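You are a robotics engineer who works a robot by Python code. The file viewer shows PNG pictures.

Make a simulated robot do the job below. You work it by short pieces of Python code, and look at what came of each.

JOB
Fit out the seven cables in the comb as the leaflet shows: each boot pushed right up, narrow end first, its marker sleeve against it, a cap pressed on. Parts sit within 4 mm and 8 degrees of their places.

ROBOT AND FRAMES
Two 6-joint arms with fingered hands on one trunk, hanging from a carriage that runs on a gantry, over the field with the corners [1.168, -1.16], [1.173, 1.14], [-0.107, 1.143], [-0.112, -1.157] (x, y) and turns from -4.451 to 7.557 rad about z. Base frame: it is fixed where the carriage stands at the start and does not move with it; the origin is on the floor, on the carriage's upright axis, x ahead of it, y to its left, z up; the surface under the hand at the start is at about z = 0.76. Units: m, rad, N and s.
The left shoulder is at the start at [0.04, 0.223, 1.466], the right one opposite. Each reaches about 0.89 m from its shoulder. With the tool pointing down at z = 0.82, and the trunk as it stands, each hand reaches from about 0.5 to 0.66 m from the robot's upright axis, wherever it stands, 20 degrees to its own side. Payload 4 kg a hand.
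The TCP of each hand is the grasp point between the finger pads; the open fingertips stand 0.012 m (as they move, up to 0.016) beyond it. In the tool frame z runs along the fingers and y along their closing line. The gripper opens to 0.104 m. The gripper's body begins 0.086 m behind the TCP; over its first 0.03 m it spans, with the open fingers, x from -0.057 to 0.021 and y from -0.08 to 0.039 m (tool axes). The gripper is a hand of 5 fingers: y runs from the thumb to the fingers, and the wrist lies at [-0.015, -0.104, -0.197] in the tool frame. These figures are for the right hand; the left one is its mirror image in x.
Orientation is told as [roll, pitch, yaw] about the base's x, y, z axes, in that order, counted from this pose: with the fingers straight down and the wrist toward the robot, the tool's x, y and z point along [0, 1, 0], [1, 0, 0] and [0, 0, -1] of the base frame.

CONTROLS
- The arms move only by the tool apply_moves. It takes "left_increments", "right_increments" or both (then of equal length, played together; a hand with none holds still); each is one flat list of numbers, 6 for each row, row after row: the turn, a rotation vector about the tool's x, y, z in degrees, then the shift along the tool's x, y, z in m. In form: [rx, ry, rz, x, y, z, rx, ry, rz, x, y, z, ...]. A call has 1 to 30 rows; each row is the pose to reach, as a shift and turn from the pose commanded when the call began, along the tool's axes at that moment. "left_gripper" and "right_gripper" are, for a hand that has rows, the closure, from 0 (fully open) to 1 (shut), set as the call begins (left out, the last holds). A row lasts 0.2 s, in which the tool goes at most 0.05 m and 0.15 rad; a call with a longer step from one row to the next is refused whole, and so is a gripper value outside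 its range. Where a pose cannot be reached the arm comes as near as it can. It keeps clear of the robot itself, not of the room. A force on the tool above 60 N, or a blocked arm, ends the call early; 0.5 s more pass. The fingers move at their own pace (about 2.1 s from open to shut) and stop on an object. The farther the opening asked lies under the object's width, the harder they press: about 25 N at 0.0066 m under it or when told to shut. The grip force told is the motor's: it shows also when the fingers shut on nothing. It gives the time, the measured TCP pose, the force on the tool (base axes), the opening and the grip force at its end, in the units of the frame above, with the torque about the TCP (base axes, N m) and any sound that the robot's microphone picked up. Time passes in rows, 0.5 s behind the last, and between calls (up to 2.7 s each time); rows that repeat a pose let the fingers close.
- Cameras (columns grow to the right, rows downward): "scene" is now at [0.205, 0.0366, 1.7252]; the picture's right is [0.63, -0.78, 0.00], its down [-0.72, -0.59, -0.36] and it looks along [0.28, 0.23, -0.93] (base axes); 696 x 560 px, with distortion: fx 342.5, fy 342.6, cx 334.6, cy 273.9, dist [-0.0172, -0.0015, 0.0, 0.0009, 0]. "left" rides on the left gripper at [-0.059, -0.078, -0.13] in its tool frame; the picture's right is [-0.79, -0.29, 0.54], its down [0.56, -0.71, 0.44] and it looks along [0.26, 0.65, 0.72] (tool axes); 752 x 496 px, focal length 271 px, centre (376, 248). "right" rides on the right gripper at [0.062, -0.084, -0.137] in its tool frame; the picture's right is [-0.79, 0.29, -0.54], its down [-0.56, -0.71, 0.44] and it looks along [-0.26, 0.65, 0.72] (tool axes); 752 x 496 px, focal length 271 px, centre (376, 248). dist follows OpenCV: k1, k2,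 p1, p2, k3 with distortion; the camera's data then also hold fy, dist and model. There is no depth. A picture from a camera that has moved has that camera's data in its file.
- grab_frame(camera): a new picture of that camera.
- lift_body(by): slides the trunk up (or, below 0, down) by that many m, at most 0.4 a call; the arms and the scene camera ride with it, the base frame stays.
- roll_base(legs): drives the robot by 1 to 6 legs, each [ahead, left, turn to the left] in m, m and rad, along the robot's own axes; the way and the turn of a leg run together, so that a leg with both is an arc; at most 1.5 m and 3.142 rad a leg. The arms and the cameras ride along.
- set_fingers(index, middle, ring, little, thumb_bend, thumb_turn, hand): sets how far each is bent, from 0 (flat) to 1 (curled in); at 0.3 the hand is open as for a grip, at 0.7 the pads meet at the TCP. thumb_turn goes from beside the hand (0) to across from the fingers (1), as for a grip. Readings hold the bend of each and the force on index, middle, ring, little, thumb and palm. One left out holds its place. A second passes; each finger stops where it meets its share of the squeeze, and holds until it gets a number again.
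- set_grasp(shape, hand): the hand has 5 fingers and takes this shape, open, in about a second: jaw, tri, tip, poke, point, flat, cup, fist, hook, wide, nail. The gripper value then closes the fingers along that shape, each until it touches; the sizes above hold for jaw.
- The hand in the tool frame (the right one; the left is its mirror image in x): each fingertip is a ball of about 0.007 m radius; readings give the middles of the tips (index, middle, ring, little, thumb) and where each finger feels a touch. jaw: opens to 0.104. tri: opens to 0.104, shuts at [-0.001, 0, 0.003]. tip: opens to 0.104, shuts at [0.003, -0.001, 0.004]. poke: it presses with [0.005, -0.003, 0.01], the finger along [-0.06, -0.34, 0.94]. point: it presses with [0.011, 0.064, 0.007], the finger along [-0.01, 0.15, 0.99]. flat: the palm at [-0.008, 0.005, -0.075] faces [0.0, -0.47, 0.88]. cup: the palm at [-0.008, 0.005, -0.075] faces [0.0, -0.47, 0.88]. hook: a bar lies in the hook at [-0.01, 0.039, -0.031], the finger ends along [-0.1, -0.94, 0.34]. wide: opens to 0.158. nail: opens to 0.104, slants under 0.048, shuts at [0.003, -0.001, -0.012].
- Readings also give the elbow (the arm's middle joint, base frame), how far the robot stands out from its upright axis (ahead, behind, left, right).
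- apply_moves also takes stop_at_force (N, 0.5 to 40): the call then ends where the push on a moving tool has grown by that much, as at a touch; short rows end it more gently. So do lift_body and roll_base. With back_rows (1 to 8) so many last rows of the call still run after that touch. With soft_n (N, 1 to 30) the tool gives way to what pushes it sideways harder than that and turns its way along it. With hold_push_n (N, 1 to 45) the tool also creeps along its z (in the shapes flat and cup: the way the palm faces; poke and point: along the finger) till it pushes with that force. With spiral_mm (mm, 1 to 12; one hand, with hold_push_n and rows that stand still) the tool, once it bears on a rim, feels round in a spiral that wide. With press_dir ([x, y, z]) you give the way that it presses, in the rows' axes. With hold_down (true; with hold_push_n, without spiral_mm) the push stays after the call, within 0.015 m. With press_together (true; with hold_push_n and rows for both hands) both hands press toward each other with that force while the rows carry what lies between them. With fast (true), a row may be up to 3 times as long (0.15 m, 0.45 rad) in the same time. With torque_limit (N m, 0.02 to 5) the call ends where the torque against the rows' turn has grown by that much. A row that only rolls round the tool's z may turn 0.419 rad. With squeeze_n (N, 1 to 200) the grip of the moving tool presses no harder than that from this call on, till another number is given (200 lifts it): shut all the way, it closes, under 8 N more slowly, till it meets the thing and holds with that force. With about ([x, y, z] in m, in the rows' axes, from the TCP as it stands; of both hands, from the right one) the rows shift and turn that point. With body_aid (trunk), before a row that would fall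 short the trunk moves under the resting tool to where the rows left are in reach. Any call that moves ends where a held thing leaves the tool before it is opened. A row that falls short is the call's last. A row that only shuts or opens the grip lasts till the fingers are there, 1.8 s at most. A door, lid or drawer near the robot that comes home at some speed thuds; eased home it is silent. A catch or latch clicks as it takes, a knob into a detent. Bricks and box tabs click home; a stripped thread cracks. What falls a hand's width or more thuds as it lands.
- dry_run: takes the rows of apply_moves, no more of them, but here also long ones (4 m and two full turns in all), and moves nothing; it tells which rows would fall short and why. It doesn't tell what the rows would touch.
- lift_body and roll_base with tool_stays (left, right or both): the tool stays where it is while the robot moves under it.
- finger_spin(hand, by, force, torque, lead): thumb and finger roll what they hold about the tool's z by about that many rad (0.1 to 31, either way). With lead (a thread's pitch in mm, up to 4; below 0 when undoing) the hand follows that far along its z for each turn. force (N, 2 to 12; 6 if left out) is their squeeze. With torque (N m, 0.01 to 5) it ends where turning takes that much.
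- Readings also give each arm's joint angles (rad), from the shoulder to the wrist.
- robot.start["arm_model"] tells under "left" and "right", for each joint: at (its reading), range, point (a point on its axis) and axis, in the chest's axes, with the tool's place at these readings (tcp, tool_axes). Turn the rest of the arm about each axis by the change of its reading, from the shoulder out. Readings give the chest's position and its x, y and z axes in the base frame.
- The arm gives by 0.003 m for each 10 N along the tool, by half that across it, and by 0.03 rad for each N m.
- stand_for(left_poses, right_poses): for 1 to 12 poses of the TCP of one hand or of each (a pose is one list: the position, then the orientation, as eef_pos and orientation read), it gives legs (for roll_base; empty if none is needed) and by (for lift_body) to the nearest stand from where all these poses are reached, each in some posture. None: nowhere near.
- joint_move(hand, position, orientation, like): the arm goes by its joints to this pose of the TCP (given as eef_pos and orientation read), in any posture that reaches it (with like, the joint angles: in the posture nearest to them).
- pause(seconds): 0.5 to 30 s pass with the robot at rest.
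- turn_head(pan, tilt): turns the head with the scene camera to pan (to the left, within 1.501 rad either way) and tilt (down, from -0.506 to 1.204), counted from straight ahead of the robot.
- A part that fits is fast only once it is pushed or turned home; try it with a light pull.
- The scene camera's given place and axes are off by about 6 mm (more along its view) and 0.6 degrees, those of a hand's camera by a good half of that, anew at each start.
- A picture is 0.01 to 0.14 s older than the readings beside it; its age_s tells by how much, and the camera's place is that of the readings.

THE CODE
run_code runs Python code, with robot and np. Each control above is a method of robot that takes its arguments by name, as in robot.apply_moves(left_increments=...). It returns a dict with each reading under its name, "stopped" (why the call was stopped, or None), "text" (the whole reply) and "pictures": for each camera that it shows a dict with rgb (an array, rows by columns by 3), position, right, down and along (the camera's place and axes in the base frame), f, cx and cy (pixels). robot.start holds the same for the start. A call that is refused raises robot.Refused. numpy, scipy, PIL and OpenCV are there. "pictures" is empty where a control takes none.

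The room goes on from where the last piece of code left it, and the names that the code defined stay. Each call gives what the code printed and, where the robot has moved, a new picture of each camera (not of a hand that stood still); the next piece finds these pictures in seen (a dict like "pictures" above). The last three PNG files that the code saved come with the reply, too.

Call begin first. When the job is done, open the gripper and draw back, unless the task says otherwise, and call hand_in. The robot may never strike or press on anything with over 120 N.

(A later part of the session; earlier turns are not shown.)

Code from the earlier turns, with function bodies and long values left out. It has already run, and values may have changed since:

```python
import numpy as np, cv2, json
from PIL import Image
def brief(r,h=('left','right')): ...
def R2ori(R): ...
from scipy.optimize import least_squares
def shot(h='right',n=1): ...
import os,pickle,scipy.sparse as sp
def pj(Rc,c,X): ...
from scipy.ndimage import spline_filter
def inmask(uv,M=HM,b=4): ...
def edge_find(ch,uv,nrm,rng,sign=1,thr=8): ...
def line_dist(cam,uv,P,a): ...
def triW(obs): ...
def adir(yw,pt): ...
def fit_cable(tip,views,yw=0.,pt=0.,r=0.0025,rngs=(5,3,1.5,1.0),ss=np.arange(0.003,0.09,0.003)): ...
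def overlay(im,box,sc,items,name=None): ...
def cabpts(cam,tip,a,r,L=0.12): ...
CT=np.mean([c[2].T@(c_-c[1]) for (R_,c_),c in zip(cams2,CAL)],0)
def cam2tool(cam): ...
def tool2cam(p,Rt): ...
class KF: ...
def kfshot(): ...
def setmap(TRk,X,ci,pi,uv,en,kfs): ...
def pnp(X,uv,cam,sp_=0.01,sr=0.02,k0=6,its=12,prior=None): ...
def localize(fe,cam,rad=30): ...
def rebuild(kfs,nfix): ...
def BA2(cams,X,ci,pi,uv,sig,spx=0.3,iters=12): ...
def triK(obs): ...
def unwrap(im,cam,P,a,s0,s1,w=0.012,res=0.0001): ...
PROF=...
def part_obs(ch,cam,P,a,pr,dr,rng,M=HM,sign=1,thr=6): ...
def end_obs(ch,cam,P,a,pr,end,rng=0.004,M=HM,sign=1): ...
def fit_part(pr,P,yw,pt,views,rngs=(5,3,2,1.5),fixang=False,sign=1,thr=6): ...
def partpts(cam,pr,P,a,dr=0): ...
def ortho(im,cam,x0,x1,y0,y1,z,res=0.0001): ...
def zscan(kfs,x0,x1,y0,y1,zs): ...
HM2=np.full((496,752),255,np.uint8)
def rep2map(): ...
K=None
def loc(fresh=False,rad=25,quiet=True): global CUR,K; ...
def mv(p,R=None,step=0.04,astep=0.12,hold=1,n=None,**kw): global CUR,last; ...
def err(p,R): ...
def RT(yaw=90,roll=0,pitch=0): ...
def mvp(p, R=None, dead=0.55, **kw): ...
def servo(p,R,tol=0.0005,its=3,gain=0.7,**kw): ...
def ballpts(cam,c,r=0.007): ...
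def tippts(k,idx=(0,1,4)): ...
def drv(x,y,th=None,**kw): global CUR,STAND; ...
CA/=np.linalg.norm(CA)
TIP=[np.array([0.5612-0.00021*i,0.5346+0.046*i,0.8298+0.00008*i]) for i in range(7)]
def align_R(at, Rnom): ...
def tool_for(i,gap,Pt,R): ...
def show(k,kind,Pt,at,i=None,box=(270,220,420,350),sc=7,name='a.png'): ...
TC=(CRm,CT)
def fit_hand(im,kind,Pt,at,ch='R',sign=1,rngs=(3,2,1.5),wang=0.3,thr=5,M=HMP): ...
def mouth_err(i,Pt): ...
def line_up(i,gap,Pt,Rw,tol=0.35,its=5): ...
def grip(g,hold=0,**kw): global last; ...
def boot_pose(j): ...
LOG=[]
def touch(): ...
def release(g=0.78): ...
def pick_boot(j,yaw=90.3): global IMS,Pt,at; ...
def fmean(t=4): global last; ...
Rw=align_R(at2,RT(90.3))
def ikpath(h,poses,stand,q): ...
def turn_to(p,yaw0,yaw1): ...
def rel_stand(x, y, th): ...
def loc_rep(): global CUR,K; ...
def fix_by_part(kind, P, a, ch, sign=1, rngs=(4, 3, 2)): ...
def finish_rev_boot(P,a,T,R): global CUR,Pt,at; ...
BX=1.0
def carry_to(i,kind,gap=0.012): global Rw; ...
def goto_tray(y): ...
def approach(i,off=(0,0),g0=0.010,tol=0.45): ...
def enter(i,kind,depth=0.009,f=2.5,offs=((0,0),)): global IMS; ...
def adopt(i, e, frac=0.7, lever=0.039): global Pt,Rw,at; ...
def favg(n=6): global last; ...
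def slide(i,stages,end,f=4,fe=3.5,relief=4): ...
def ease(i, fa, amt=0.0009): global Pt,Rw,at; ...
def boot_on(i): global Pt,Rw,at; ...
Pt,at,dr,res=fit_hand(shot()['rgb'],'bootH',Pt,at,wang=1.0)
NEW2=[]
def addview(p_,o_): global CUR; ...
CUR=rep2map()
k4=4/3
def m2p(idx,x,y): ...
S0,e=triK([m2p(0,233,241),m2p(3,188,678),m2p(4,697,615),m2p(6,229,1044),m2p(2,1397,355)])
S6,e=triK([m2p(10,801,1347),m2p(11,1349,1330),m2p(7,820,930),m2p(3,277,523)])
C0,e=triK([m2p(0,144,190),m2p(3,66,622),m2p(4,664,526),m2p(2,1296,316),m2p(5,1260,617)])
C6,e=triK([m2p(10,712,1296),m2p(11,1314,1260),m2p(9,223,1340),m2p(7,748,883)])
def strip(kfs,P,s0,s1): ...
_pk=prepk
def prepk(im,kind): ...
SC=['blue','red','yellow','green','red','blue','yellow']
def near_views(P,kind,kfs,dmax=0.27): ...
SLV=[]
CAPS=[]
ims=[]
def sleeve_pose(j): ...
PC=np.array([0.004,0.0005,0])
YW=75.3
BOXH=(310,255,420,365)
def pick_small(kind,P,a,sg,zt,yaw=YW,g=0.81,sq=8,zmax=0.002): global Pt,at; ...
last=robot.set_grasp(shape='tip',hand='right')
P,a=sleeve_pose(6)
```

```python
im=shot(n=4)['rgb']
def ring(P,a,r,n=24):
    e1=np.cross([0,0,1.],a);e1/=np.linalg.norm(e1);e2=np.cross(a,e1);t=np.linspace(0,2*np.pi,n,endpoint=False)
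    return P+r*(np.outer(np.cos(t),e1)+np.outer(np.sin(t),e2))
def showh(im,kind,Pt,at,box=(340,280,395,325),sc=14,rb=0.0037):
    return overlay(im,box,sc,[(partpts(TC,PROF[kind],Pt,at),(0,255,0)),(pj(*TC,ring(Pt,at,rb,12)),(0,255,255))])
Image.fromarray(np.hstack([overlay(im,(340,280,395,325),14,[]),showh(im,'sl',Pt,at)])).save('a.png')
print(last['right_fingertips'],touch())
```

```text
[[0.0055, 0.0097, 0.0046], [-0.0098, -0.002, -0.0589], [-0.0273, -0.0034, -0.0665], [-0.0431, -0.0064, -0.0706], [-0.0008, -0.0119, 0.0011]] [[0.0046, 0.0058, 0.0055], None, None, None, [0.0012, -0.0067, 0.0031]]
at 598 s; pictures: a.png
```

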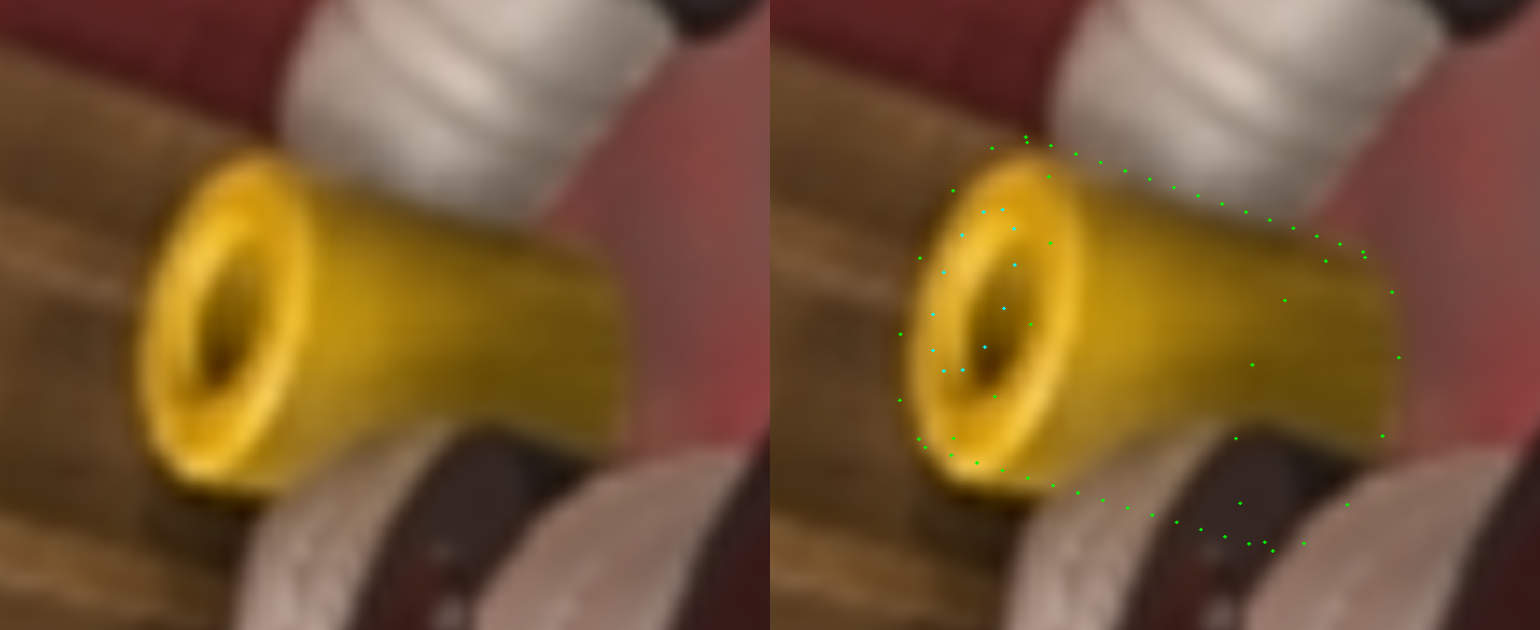

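```python
THM=np.full((496,752),255,np.uint8)
cv2.fillPoly(THM,[np.array([[355,320],[358,313],[364,309],[373,307],[384,308],[392,304],[400,290],[430,290],[430,380],[350,380]])],0)
def hull3d(rings,P,a,n=40):
    return np.vstack([ring(P+a*s_,a,r_,n) for s_,r_ in rings])
def fit_small(im,ch,rings,Pt,at,sg,M=THM,rngs=(3,2.5,2,1.5),sign=1,wt=(0.15,0.1),thr=4,smax=1):
    c=prepk(im,ch);G=np.array(Pt)+np.array(at)*sg;a0=np.array(at)/np.linalg.norm(at)
    v=CT-G;v-=a0*(v@a0);v/=np.linalg.norm(v);n=np.cross(a0,v);x=np.zeros(5)
    def mod(x):
        a=a0+x[2]*n+x[3]*v;a/=np.linalg.norm(a);return G+x[0]*n+x[1]*a0-a*sg,a
    for rng in rngs:
        P,a=mod(x);uv=pj(*TC,hull3d(rings,P,a));h=cv2.convexHull(uv.astype(np.float32),returnPoints=False)[:,0]
        seg=[]
        for i0,i1 in zip(h,np.roll(h,-1)):
            m=max(1,int(round(np.linalg.norm(uv[i1]-uv[i0])/1.2)))
            for t_ in (np.arange(m)+.5)/m: seg.append((i0,i1,t_))
        i0=np.array([q[0] for q in seg]);i1=np.array([q[1] for q in seg]);t_=np.array([q[2] for q in seg])[:,None]
        q=uv[i0]*(1-t_)+uv[i1]*t_;d=uv[i1]-uv[i0];nr=np.c_[d[:,1],-d[:,0]];nr/=np.linalg.norm(nr,axis=1,keepdims=True)+1e-9
        nr*=np.sign(((q-q.mean(0))*nr).sum(1))[:,None]
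        e,ok,gm=edge_find(c,q,nr,rng,sign=sign,thr=thr);ok&=inmask(q,M)
        sv=np.repeat([s_ for s_,_ in rings],40);ok&=(sv[i0]*(1-t_[:,0])+sv[i1]*t_[:,0])<smax
        def f(x):
            uv=pj(*TC,hull3d(rings,*mod(x)));q=uv[i0]*(1-t_)+uv[i1]*t_
            return np.r_[(((q-e)*nr).sum(1)+x[4])[ok],x[2]*57*wt[0],x[3]*57*wt[1],x[4]*2]
        so=least_squares(f,x,loss='soft_l1',f_scale=0.4,x_scale=[1e-3,1e-3,3e-2,3e-2,1]);x=so.x
    P,a=mod(x)
    return P,a,(np.round([x[0]*1e3,x[1]*1e3,np.degrees(x[2]),np.degrees(x[3]),x[4],np.median(abs(so.fun))],2),int(ok.sum()))
RS=[(0.0002,0.0069),(0.0178,0.0069)]
Pt0,at0=Pt.copy(),at.copy()
Pt,at,info=fit_small(im,'yellow',RS,Pt0,at0,0.010);print(Pt,at,info)
i0=showh(im,'sl',Pt,at,sc=10)
def carry_small(i,gap=0.012):
    global Rw
    mv([CUR[0][0],CUR[0][1],0.84],step=0.02,hold=0);bx,by,_=last['robot x, y, heading']
    mv([0.61,by+0.48,0.885],step=0.03)
    drv(BX,TIP[i][1]-0.50);loc()
    Rw=align_R(at,RT(YW));T=tool_for(i,gap,Pt,Rw)
    mv([0.605,T[1],0.86],Rw,step=0.03);mv(T,Rw,step=0.015);loc()
carry_small(5);print(last['right_joint angles'],last['right_gripper_width'],touch())
im=shot(n=3)['rgb'];Pt,at,info=fit_small(im,'yellow',RS,Pt0,at0,0.010);print(Pt,at,info)
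Image.fromarray(np.hstack([i0,showh(im,'sl',Pt,at,sc=10)])).save('b.png')
Rw=align_R(at,RT(YW));print(np.degrees(R2ori(Rw)))
def enter(i,kind,depth=0.009,f=2.5,offs=((0,0),),box=(300,245,420,365),sc=5):
    global IMS
    for off in offs:
        e=approach(i,off);IMS=[show(K,kind,Pt,at,i,box=box,sc=sc,name=None)]
        r=mv(CUR[0]-CA*(depth+e[0]/1e3),step=0.001,stop_at_force=f);loc();e2=mouth_err(i,Pt)
        print('off',off,'lined',e,'in',e2,last['right_ft_force']);LOG.append((kind,i,Pt.copy(),at.copy(),e,e2))
        IMS.append(show(K,kind,Pt,at,i,box=box,sc=sc,name=None));Image.fromarray(np.hstack(IMS)).save('a.png')
        if e2[0]<-4: return True
    return False
print(enter(5,'sl',depth=0.007,f=2.0))
```

```text
[ 0.0126 -0.0029  0.0059] [-0.9426  0.3311  0.0428] (array([ 0.43,  0.56, -2.82, -3.95, -0.21,  0.16]), 52)
[0.206, 0.283, 0.0, 1.248, -0.349, -1.672, 1.808] 0.0101 [[0.0044, 0.0059, 0.0055], None, None, None, [0.0, -0.0064, 0.0036]]
[ 0.0128 -0.0032  0.0062] [-0.9511  0.3062  0.0404] (array([ 0.97,  0.38, -1.51, -3.19, -0.33,  0.15]), 53)
[-2.2056 -0.6483 72.4298]
off (0, 0) lined [ 0.7259 -0.2837  0.341 ] in [-6.6774  0.6019 -0.2245] [0.5, -1.3, -0.4]
True
at 611 s; pictures: scene, right, left, b.png, a.png
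```

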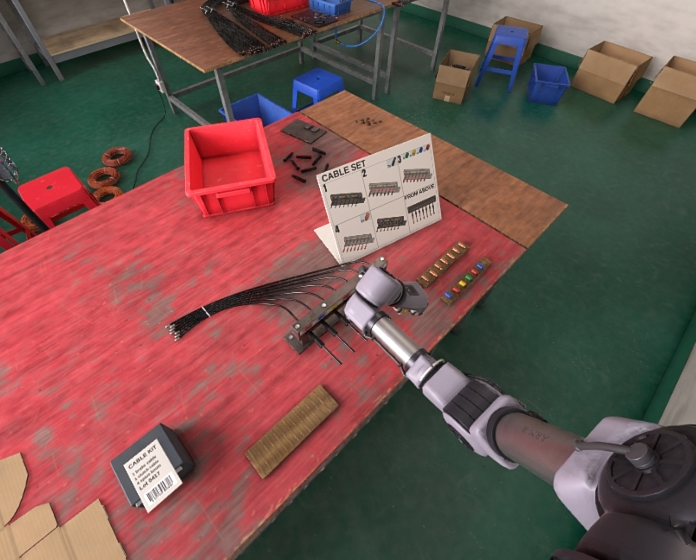

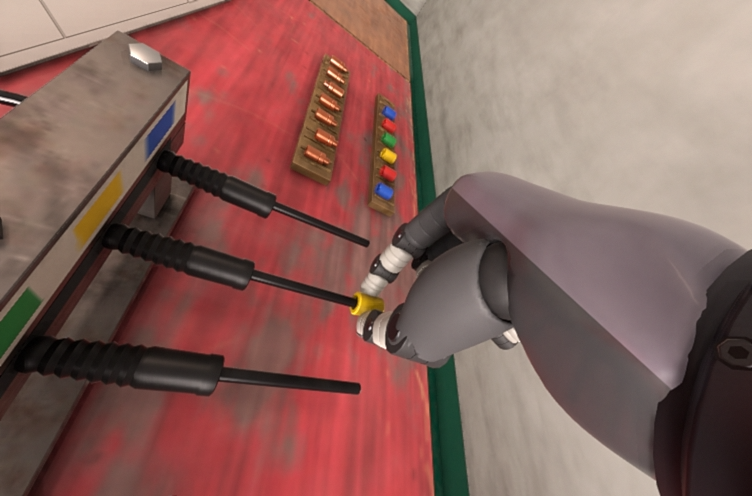

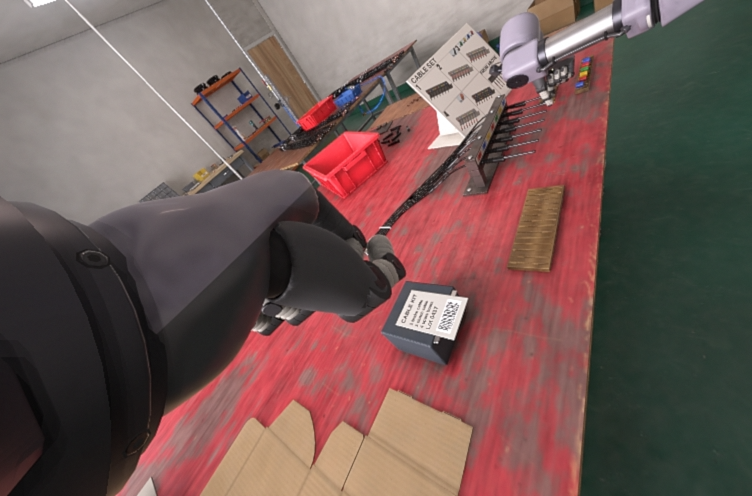

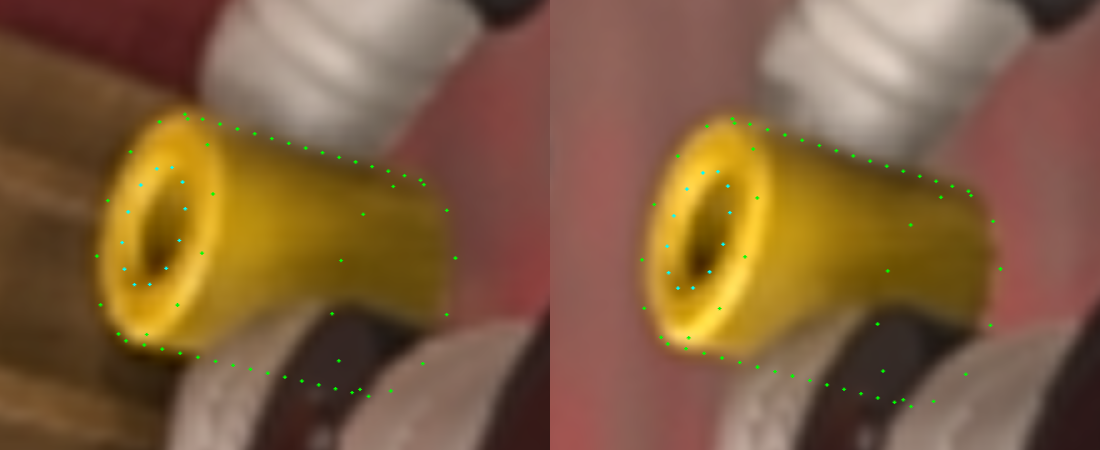

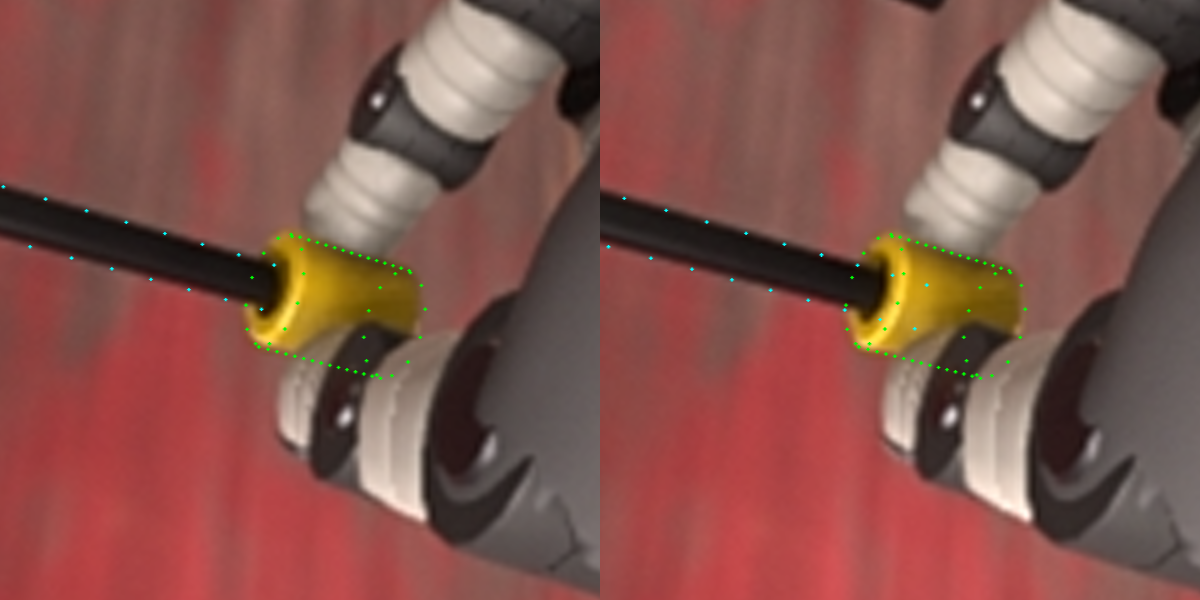

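```python
def ease(i,fa,amt=0.0007):
    global Pt
    u=np.array([0,fa[1],fa[2]]);u/=np.linalg.norm(u);Pt=Pt+CUR[1].T@(-u*amt)
    mv(tool_for(i,mouth_err(i,Pt)[0]/1e3+0.001,Pt,CUR[1]),n=2);loc();print('  eased',Pt,mouth_err(i,Pt))
slide(5,(-0.025,-0.06),-0.069,f=3.5,fe=3)
i0=show(K,'sl',Pt,at,None,box=(270,235,420,365),sc=4,name=None)
release();loc()
Image.fromarray(np.hstack([i0,overlay(K.im,(270,235,420,365),4,[(partpts(K.cam,PROF['sl'],TIP[5]-CA*0.069,CA),(0,255,0))])])).save('a.png')
```

```text
at [-25.2688  -0.4458   0.8697] [-0.2, -0.6, 0.7]
 at [-58.886   -0.8289  -0.6285] [-0.3, -0.8, -0.2]
STOPPED: stopped in row 13 (right hand): the force on the tool changed by as much as was asked; the commanded pose now lies on the row's line, as far along as the tool got
 end [-68.1007  -0.4168  -0.6442] [1.0, -0.1, 1.2]
 open 0.0235 [0.1, 0.0, 0.1, 0.0, 0.0, 0.1]
at 625 s; pictures: scene, right, a.png
```

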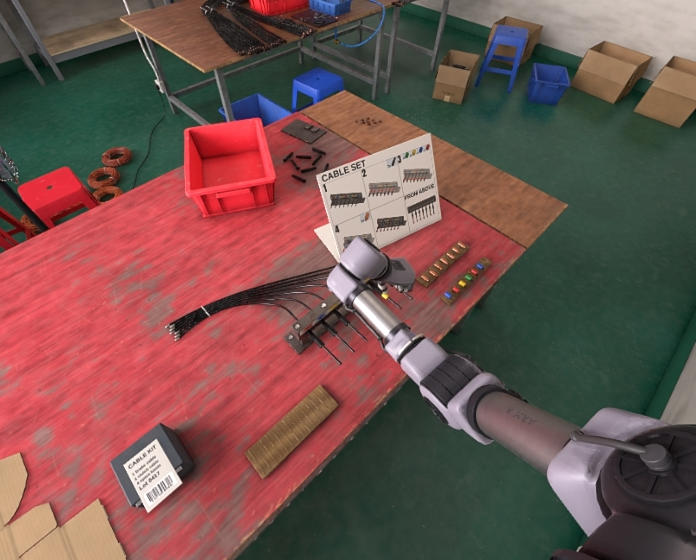

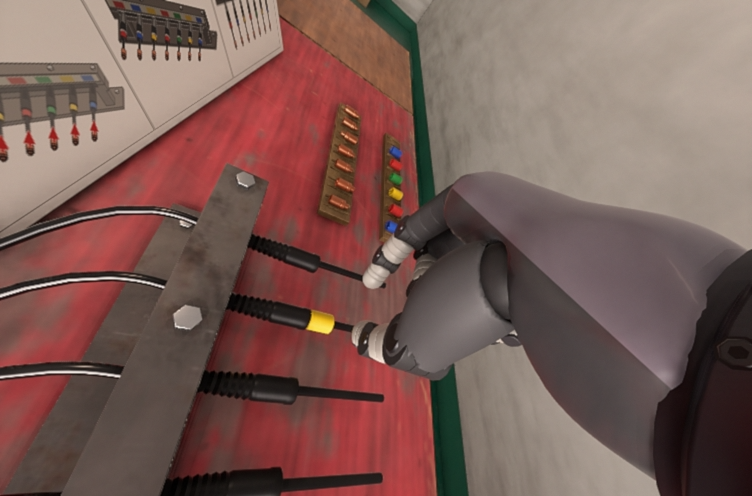

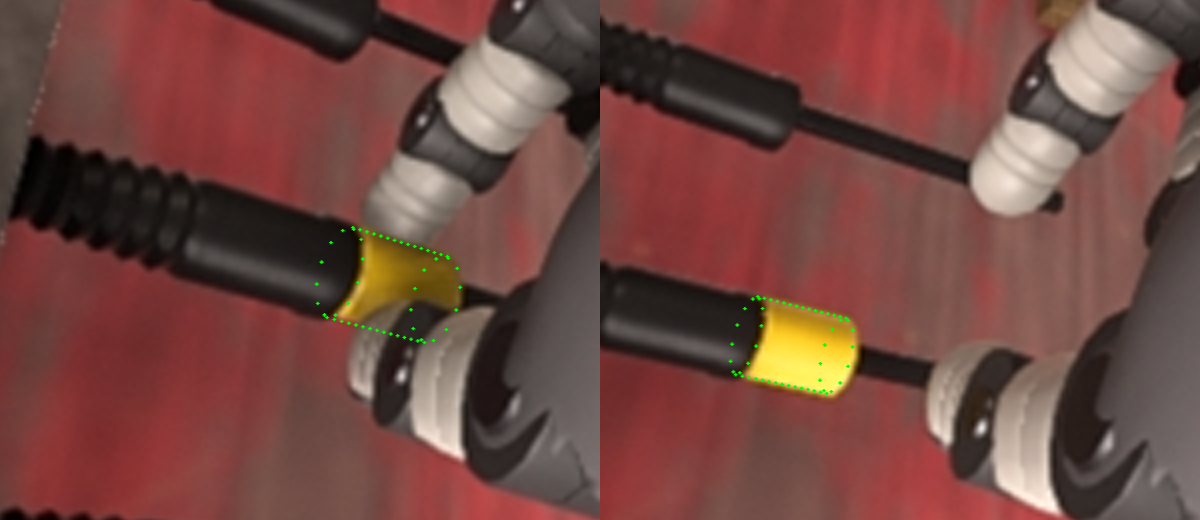

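```python
def goto_tray2(y,x=0.60):
    bx,by,_=last['robot x, y, heading']
    mv([x,by+0.48,0.89],RT(80),step=0.03)
    drv(BX,y-0.48);loc()
def sleeve_on(j,i):
    global Pt,at,Rw
    P,a=sleeve_pose(j);goto_tray2(P[1]);pick_small('sl',P,a,0.0100,0.7838-0.00012*(6-j))
    Pt0,at0=Pt.copy(),at.copy();im=shot(n=3)['rgb']
    Pt,at,info=fit_small(im,SC[j],RS,Pt0,at0,0.010);print('fit',Pt,at,info);i0=showh(im,'sl',Pt,at,sc=8)
    carry_small(i);print(last['right_gripper_width'],touch())
    im=shot(n=3)['rgb'];P2,a2,info=fit_small(im,SC[j],RS,Pt0,at0,0.010);print('fit',P2,a2,info)
    if SC[j]!='red' or (info[0][5]<0.3 and np.linalg.norm(P2-Pt)<0.0012): Pt,at=P2,a2
    Image.fromarray(np.hstack([i0,showh(im,'sl',Pt,at,sc=8)])).save('c.png')
    assert abs(np.degrees(np.arccos(at@at0)))<14
    Rw=align_R(at,RT(YW))
    return enter(i,'sl',depth=0.007,f=2.2,offs=((0,0),(-0.5,0.85),(0.5,-0.85)),sc=4)
def sleeve_home(i):
    slide(i,(-0.025,-0.06),-0.0685,f=3.5,fe=3);release()
print(sleeve_on(5,6))
```

```text
above (array([-0.1162,  0.0605, -0.6427]), array([-0.2506,  0.0084,  0.0561])) 0.0191 119
STOPPED: stopped in row 11 (right hand): the force on the tool changed by as much as was asked; the commanded pose now lies on the row's line, as far along as the tool got
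down [0.53   0.4901 0.2388] [0.8, 0.1, 0.0, 0.1, 0.0, 0.0] [[0.0102, 0.018, 0.0124], None, None, None, None]
t=637.2 stopped=None base=[1.0001, 0.6206, -3.132] chestz=1.3746
 right: pos=[0.6229, 1.0981, 0.7949] ori=[-0.002, 0.003, 1.314] F=[0.1, 0.0, -0.4] M=[-0.04, 0.02, -0.03] w=0.0074 g=8.1 ff=[7.0, 0.0, 0.0, 0.1, 7.3, 0.1]
[ 0.0141 -0.0027  0.0063] [-0.9664  0.2569  0.0004] [[0.0049, 0.0062, 0.0046], None, None, None, [0.0004, -0.007, 0.0036]]
fit [ 0.0133 -0.0037  0.0059] [-0.9392  0.3403  0.0456] (array([ 0.33,  0.46, -3.5 , -4.46, -0.18,  0.21]), 53)
0.0083 [[0.005, 0.006, 0.0054], None, None, None, [0.0007, -0.0075, 0.0036]]
fit [ 0.0136 -0.0034  0.006 ] [-0.9495  0.3117  0.0369] (array([ 0.3 ,  0.21, -2.12, -3.27, -0.36,  0.12]), 54)
off (0, 0) lined [ 3.1531 -0.0397  0.0155] in [-7.502  -0.3238 -0.0415] [-0.1, -0.1, 0.1]
True
at 649 s; pictures: scene, right, left, b.png, c.png, a.png
```

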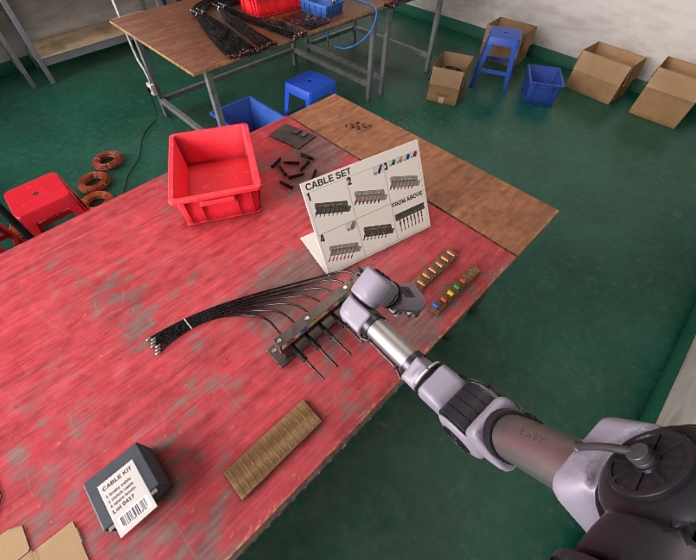

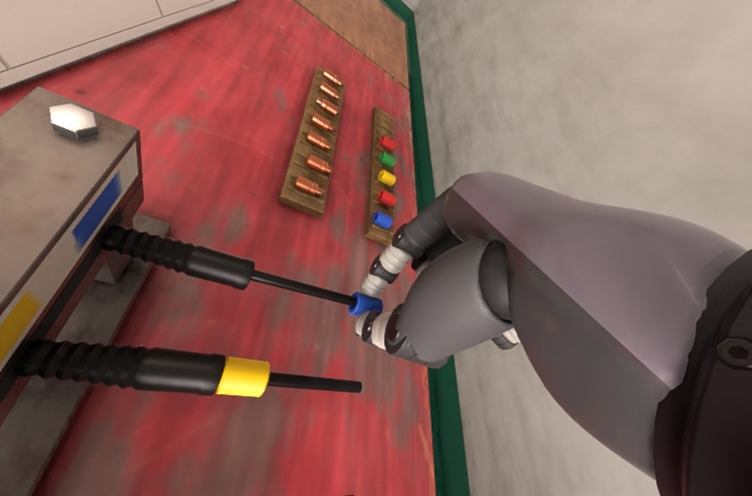

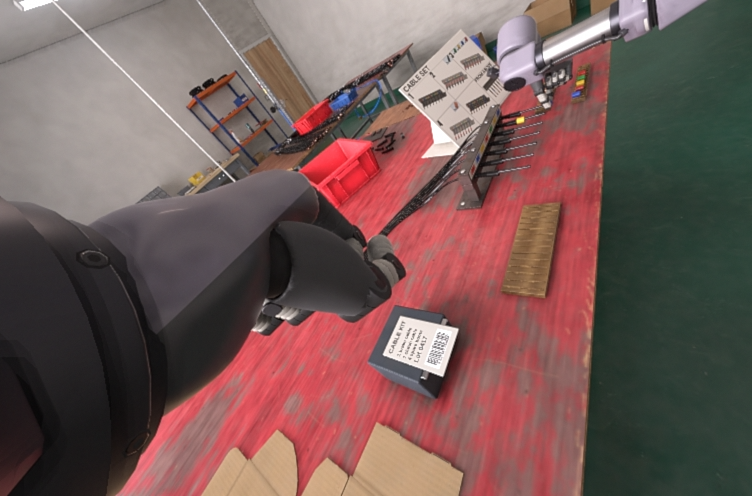

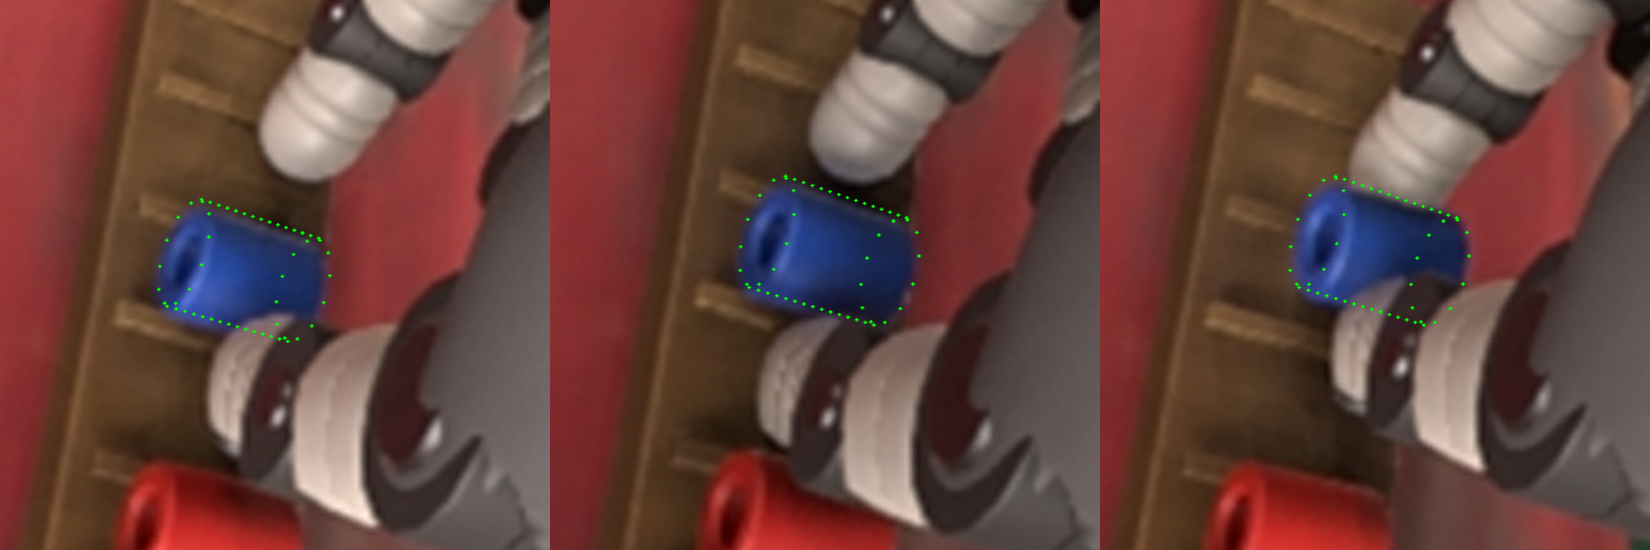

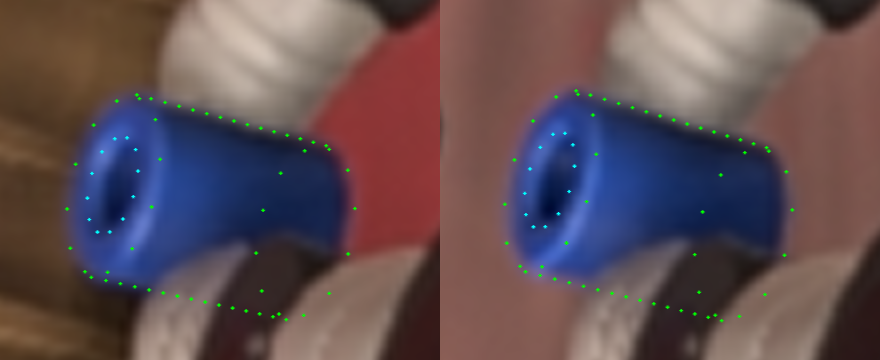

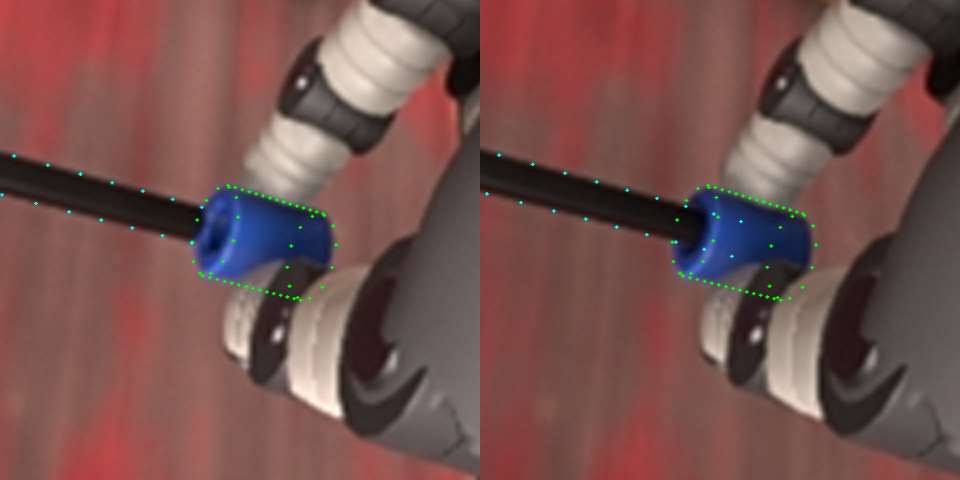

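```python
def tidy(keep=('a.png',)):
    for f_ in ('a.png','b.png','c.png'):
        if f_ not in keep and os.path.exists(f_): os.remove(f_)
sleeve_home(6);print(sleeve_on(4,3));tidy(('a.png','c.png'))
```

```text
at [-24.3953   0.1688   0.0778] [-0.2, -0.5, -0.1]
 at [-59.7259  -0.9075   0.6424] [0.2, 0.0, 0.5]
STOPPED: stopped in row 12 (right hand): the force on the tool changed by as much as was asked; the commanded pose now lies on the row's line, as far along as the tool got
 end [-68.2765  -0.2387  -0.3847] [2.2, -0.9, 2.0]
 open 0.0221 [0.0, 0.1, 0.1, 0.0, 0.0, 0.0]
above (array([-0.0219,  0.4728, -0.2677]), array([ 0.204 , -0.0245,  0.0081])) 0.0215 134
down [-0.4168 -0.876  -0.2211] [0.1, 0.0, 0.0, 0.0, 0.8, 0.0] [None, None, None, None, [0.0022, -0.0219, 0.0096]]
t=674.7 stopped=None base=[0.9974, 0.5841, 3.135] chestz=1.3751
 right: pos=[0.6228, 1.0633, 0.7936] ori=[-0.001, -0.005, 1.315] F=[0.4, 0.2, 0.2] M=[-0.01, -0.01, 0.01] w=0.0094 g=8.0 ff=[7.0, 0.0, 0.1, 0.1, 6.8, 0.1]
[ 0.0135 -0.0011  0.0058] [-0.9661  0.2582 -0.    ] [[0.0044, 0.0064, 0.0047], None, None, None, [0.0006, -0.0066, 0.0034]]
fit [ 0.0132 -0.0027  0.0053] [-0.9436  0.3182  0.0919] (array([ 1.  , -0.2 , -1.09, -6.36, -0.49,  0.09]), 53)
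0.0104 [[0.005, 0.0061, 0.0046], None, None, None, [0.0021, -0.0069, 0.0034]]
fit [ 0.0133 -0.0025  0.0056] [-0.9498  0.3072  0.0594] (array([ 0.94, -0.24, -1.24, -4.35, -0.44,  0.13]), 55)
off (0, 0) lined [ 1.4874  0.6366 -0.1303] in [-6.4346  0.0665 -0.1187] [0.2, 0.6, -0.4]
True
at 696 s; pictures: scene, right, left, c.png, a.png
```

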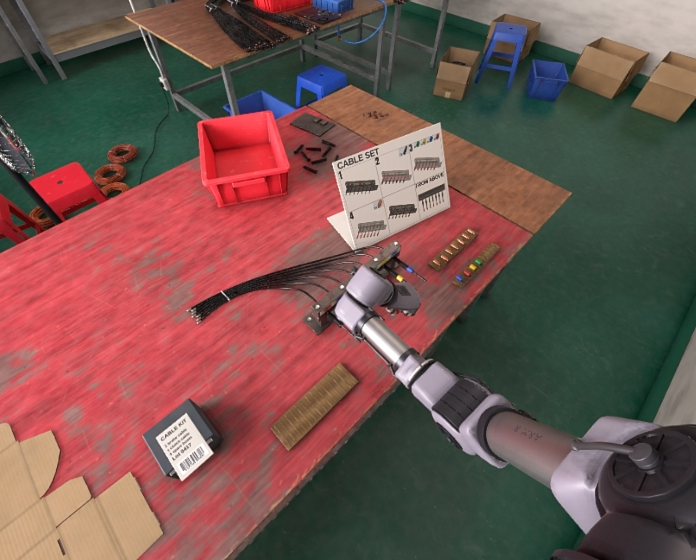

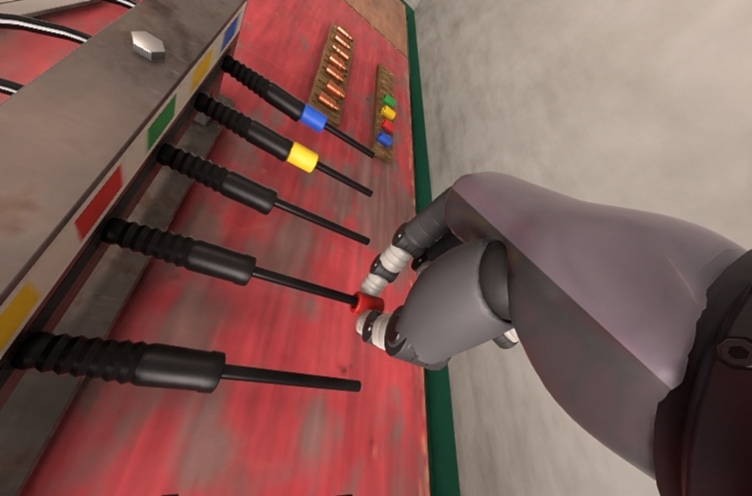

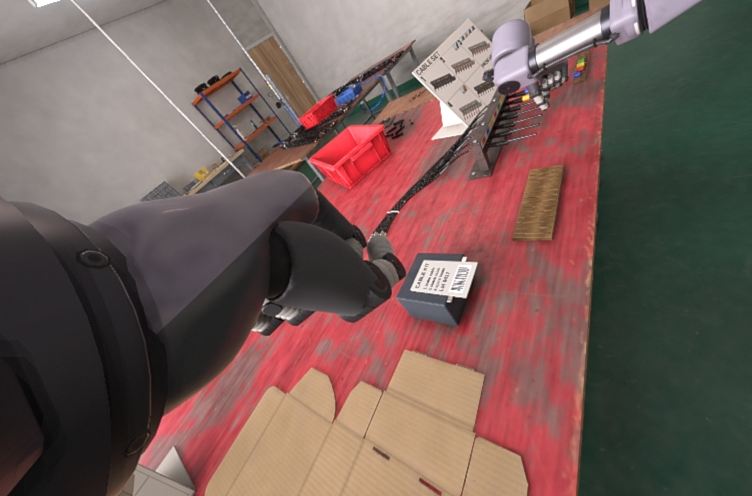

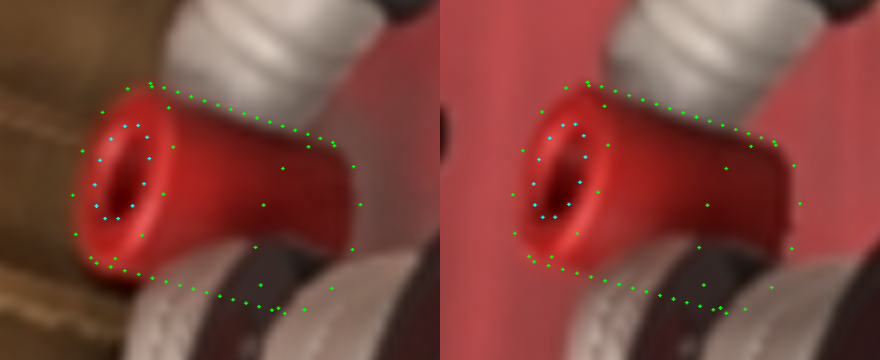

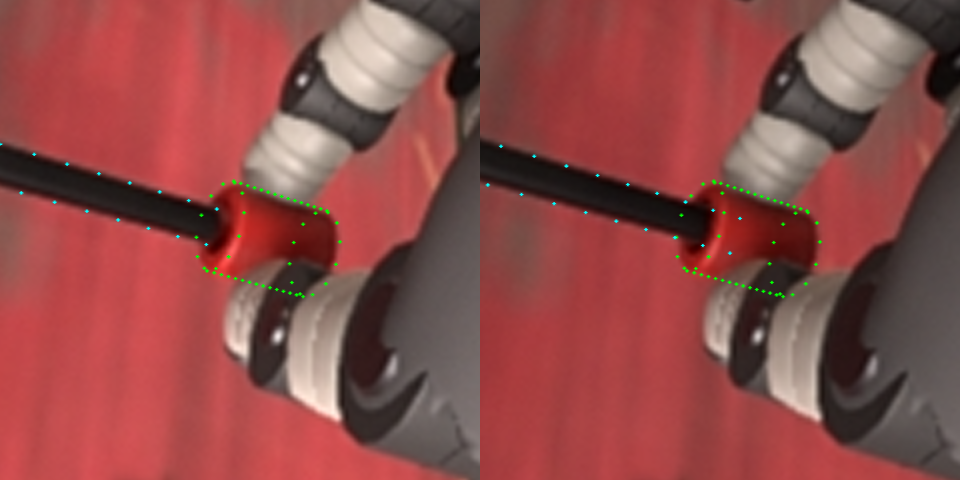

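```python
sleeve_home(3);print(sleeve_on(3,4));tidy()
```

```text
at [-25.1725   0.2004   0.3404] [0.2, 0.7, -0.3]
 at [-60.6456   0.1085   0.0647] [0.8, 0.5, -0.3]
STOPPED: stopped in row 11 (right hand): the force on the tool changed by as much as was asked; the commanded pose now lies on the row's line, as far along as the tool got
 end [-67.9059   0.2282  -0.2531] [1.5, 1.0, 0.9]
 open 0.0229 [0.0, 0.0, 0.1, 0.1, 0.1, 0.1]
above (array([0.659 , 0.3824, 0.5542]), array([-0.0291, -0.2   ,  0.2081])) 0.0207 144
STOPPED: stopped in row 12 (right hand): the force on the tool changed by as much as was asked; the commanded pose now lies on the row's line, as far along as the tool got
down [-0.56   -0.1097 -0.1034] [0.6, 0.0, 0.0, 0.0, 0.1, 0.0] [[0.0106, 0.0165, 0.0117], None, None, None, None]
t=723.0 stopped=None base=[1.0039, 0.5447, -3.138] chestz=1.375
 right: pos=[0.6238, 1.0308, 0.7946] ori=[-0.006, -0.001, 1.319] F=[-0.4, 0.2, 1.1] M=[0.0, 0.04, 0.01] w=0.0099 g=8.0 ff=[7.2, 0.0, 0.0, 0.1, 6.9, 0.0]
[ 0.0132 -0.0018  0.0058] [-0.967   0.2549  0.0033] [[0.0052, 0.006, 0.0054], None, None, None, [0.0006, -0.0079, 0.004]]
fit [ 0.0124 -0.0036  0.006 ] [-0.9415  0.336   0.0279] (array([ 1.18,  0.3 , -3.83, -3.34, -0.31,  0.13]), 52)
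0.0102 [[0.0055, 0.0054, 0.0048], None, None, None, [0.0016, -0.0078, 0.0051]]
fit [ 0.0133 -0.0034  0.0059] [-0.9538  0.2973  0.0434] (array([ 1.17, -0.5 , -1.34, -3.16, -0.51,  0.09]), 53)
off (0, 0) lined [ 1.7576  0.0756 -0.1091] in [-6.8571  0.0197 -0.5733] [0.9, 0.0, 1.7]
True
at 736 s; pictures: scene, right, left, a.png
```

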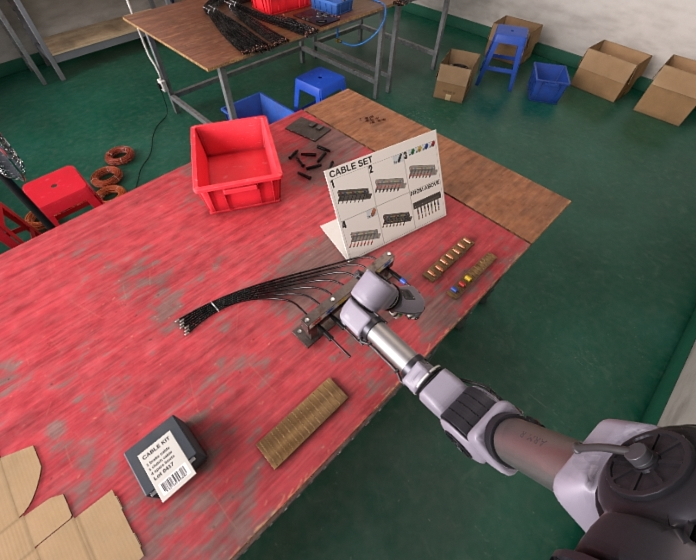

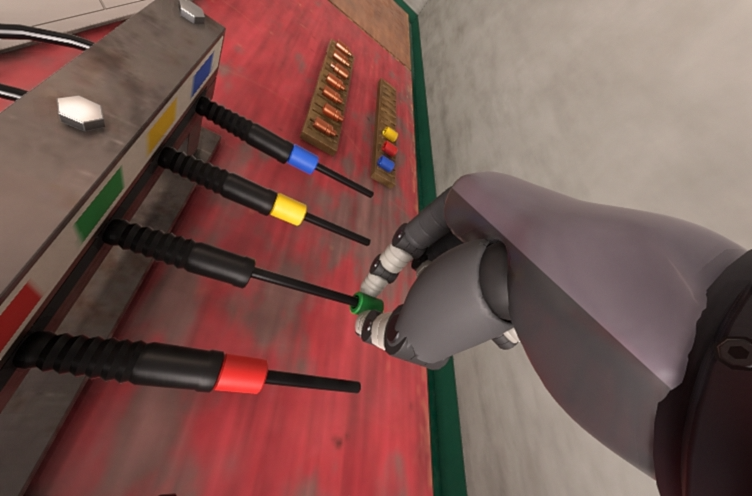

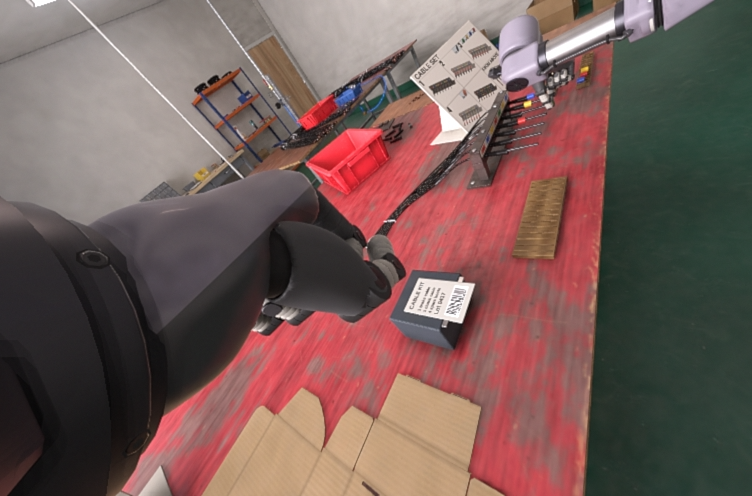

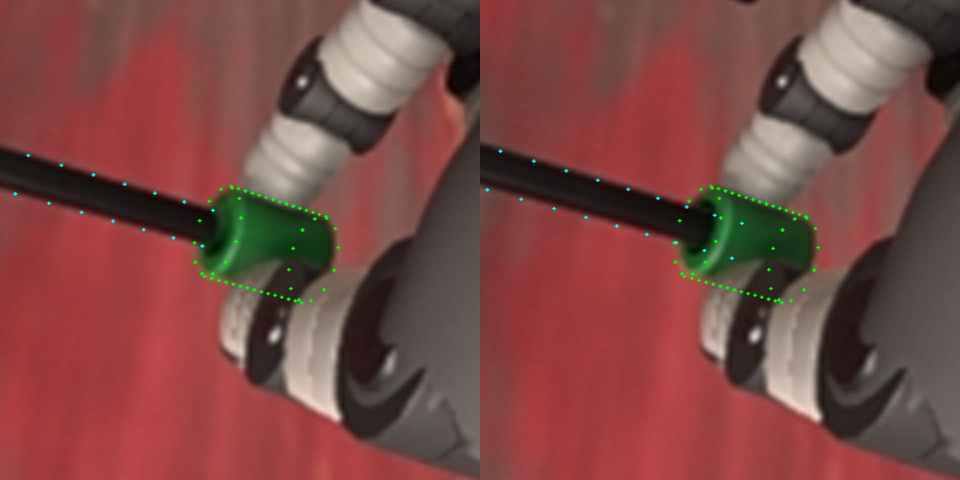

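```python
sleeve_home(4);print(sleeve_on(2,2));tidy()
```

```text
at [-25.2756  -0.7875   1.1534] [0.9, 0.6, -1.3]
STOPPED: stopped in row 10 (right hand): the force on the tool changed by as much as was asked; the commanded pose now lies on the row's line, as far along as the tool got
 at [-41.4876   0.244   -0.1036] [-0.5, -1.1, 2.0]
  force [ 0.   -1.8   2.85]
  eased [ 0.0134 -0.003   0.0065] [-39.7649   0.0589  -0.2537]
 at [-60.1953  -0.1915   0.2812] [0.7, 0.0, -0.7]
STOPPED: stopped in row 7 (right hand): the force on the tool changed by as much as was asked; the commanded pose now lies on the row's line, as far along as the tool got
 end [-65.0402  -0.3394   0.3057] [1.0, 0.6, 1.4]
Traceback (most recent call last):
  File "code73", line 2, in <module>
    sleeve_home(4);print(sleeve_on(2,2));tidy()
    ~~~~~~~~~~~^^^
  File "code70", line 19, in sleeve_home
    slide(i,(-0.025,-0.06),-0.0685,f=3.5,fe=3);release()
    ~~~~~^^^^^^^^^^^^^^^^^^^^^^^^^^^^^^^^^^^^^
  File "code55", line 18, in slide
    assert r['stopped'] and abs(e[0]/1e3-end)<0.002
           ^^^^^^^^^^^^^^^^^^^^^^^^^^^^^^^^^^^^^^^^
AssertionError
at 749 s; pictures: scene, right
```

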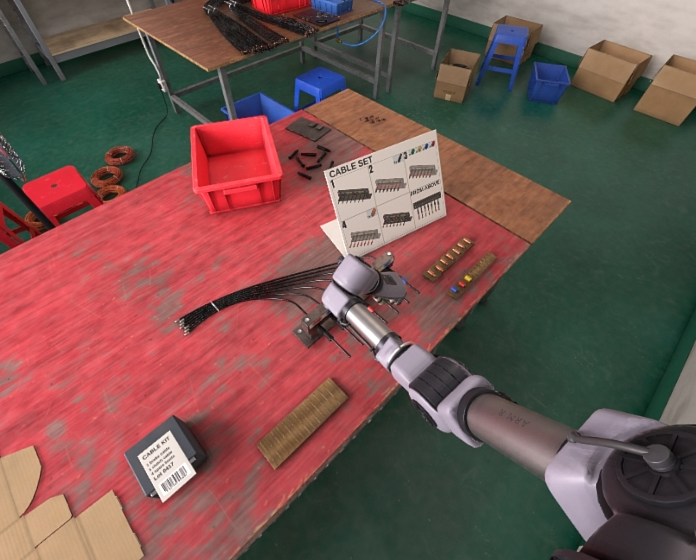

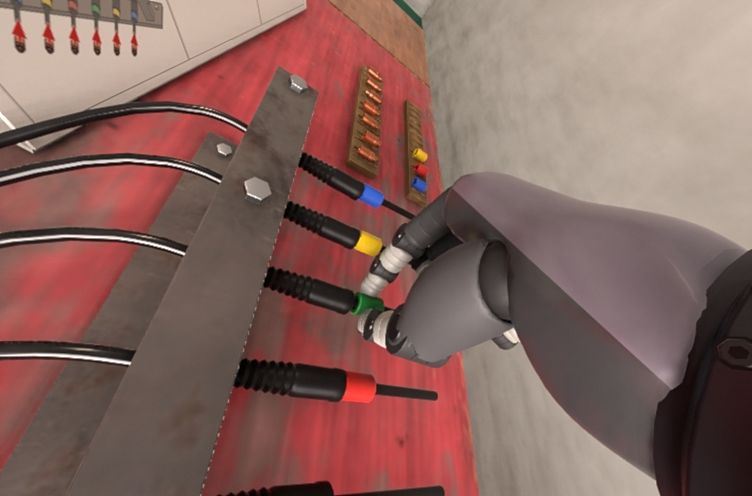

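```python
i0=show(K,'sl',Pt,at,None,box=(300,255,420,345),sc=6,name=None);print(favg(),touch())
r=mv(tool_for(4,-0.074,Pt,CUR[1]),step=0.001,stop_at_force=4.5);loc();print(mouth_err(4,Pt),favg(),touch())
Image.fromarray(np.hstack([i0,show(K,'sl',Pt,at,None,box=(300,255,420,345),sc=6,name=None)])).save('a.png')
```

```text
[ 0.35   -0.5167  1.45  ] [[0.0054, 0.0063, 0.0052], None, None, None, [0.0015, -0.0072, 0.0047]]
STOPPED: stopped in row 8 (right hand): the force on the tool changed by as much as was asked; the commanded pose now lies on the row's line, as far along as the tool got
[-69.1087  -0.2352   0.2677] [ 3.4833 -0.5333  3.0333] [[0.0051, 0.0063, 0.0048], None, None, None, [0.0021, -0.007, 0.0038]]
at 757 s; pictures: scene, right, a.png
```

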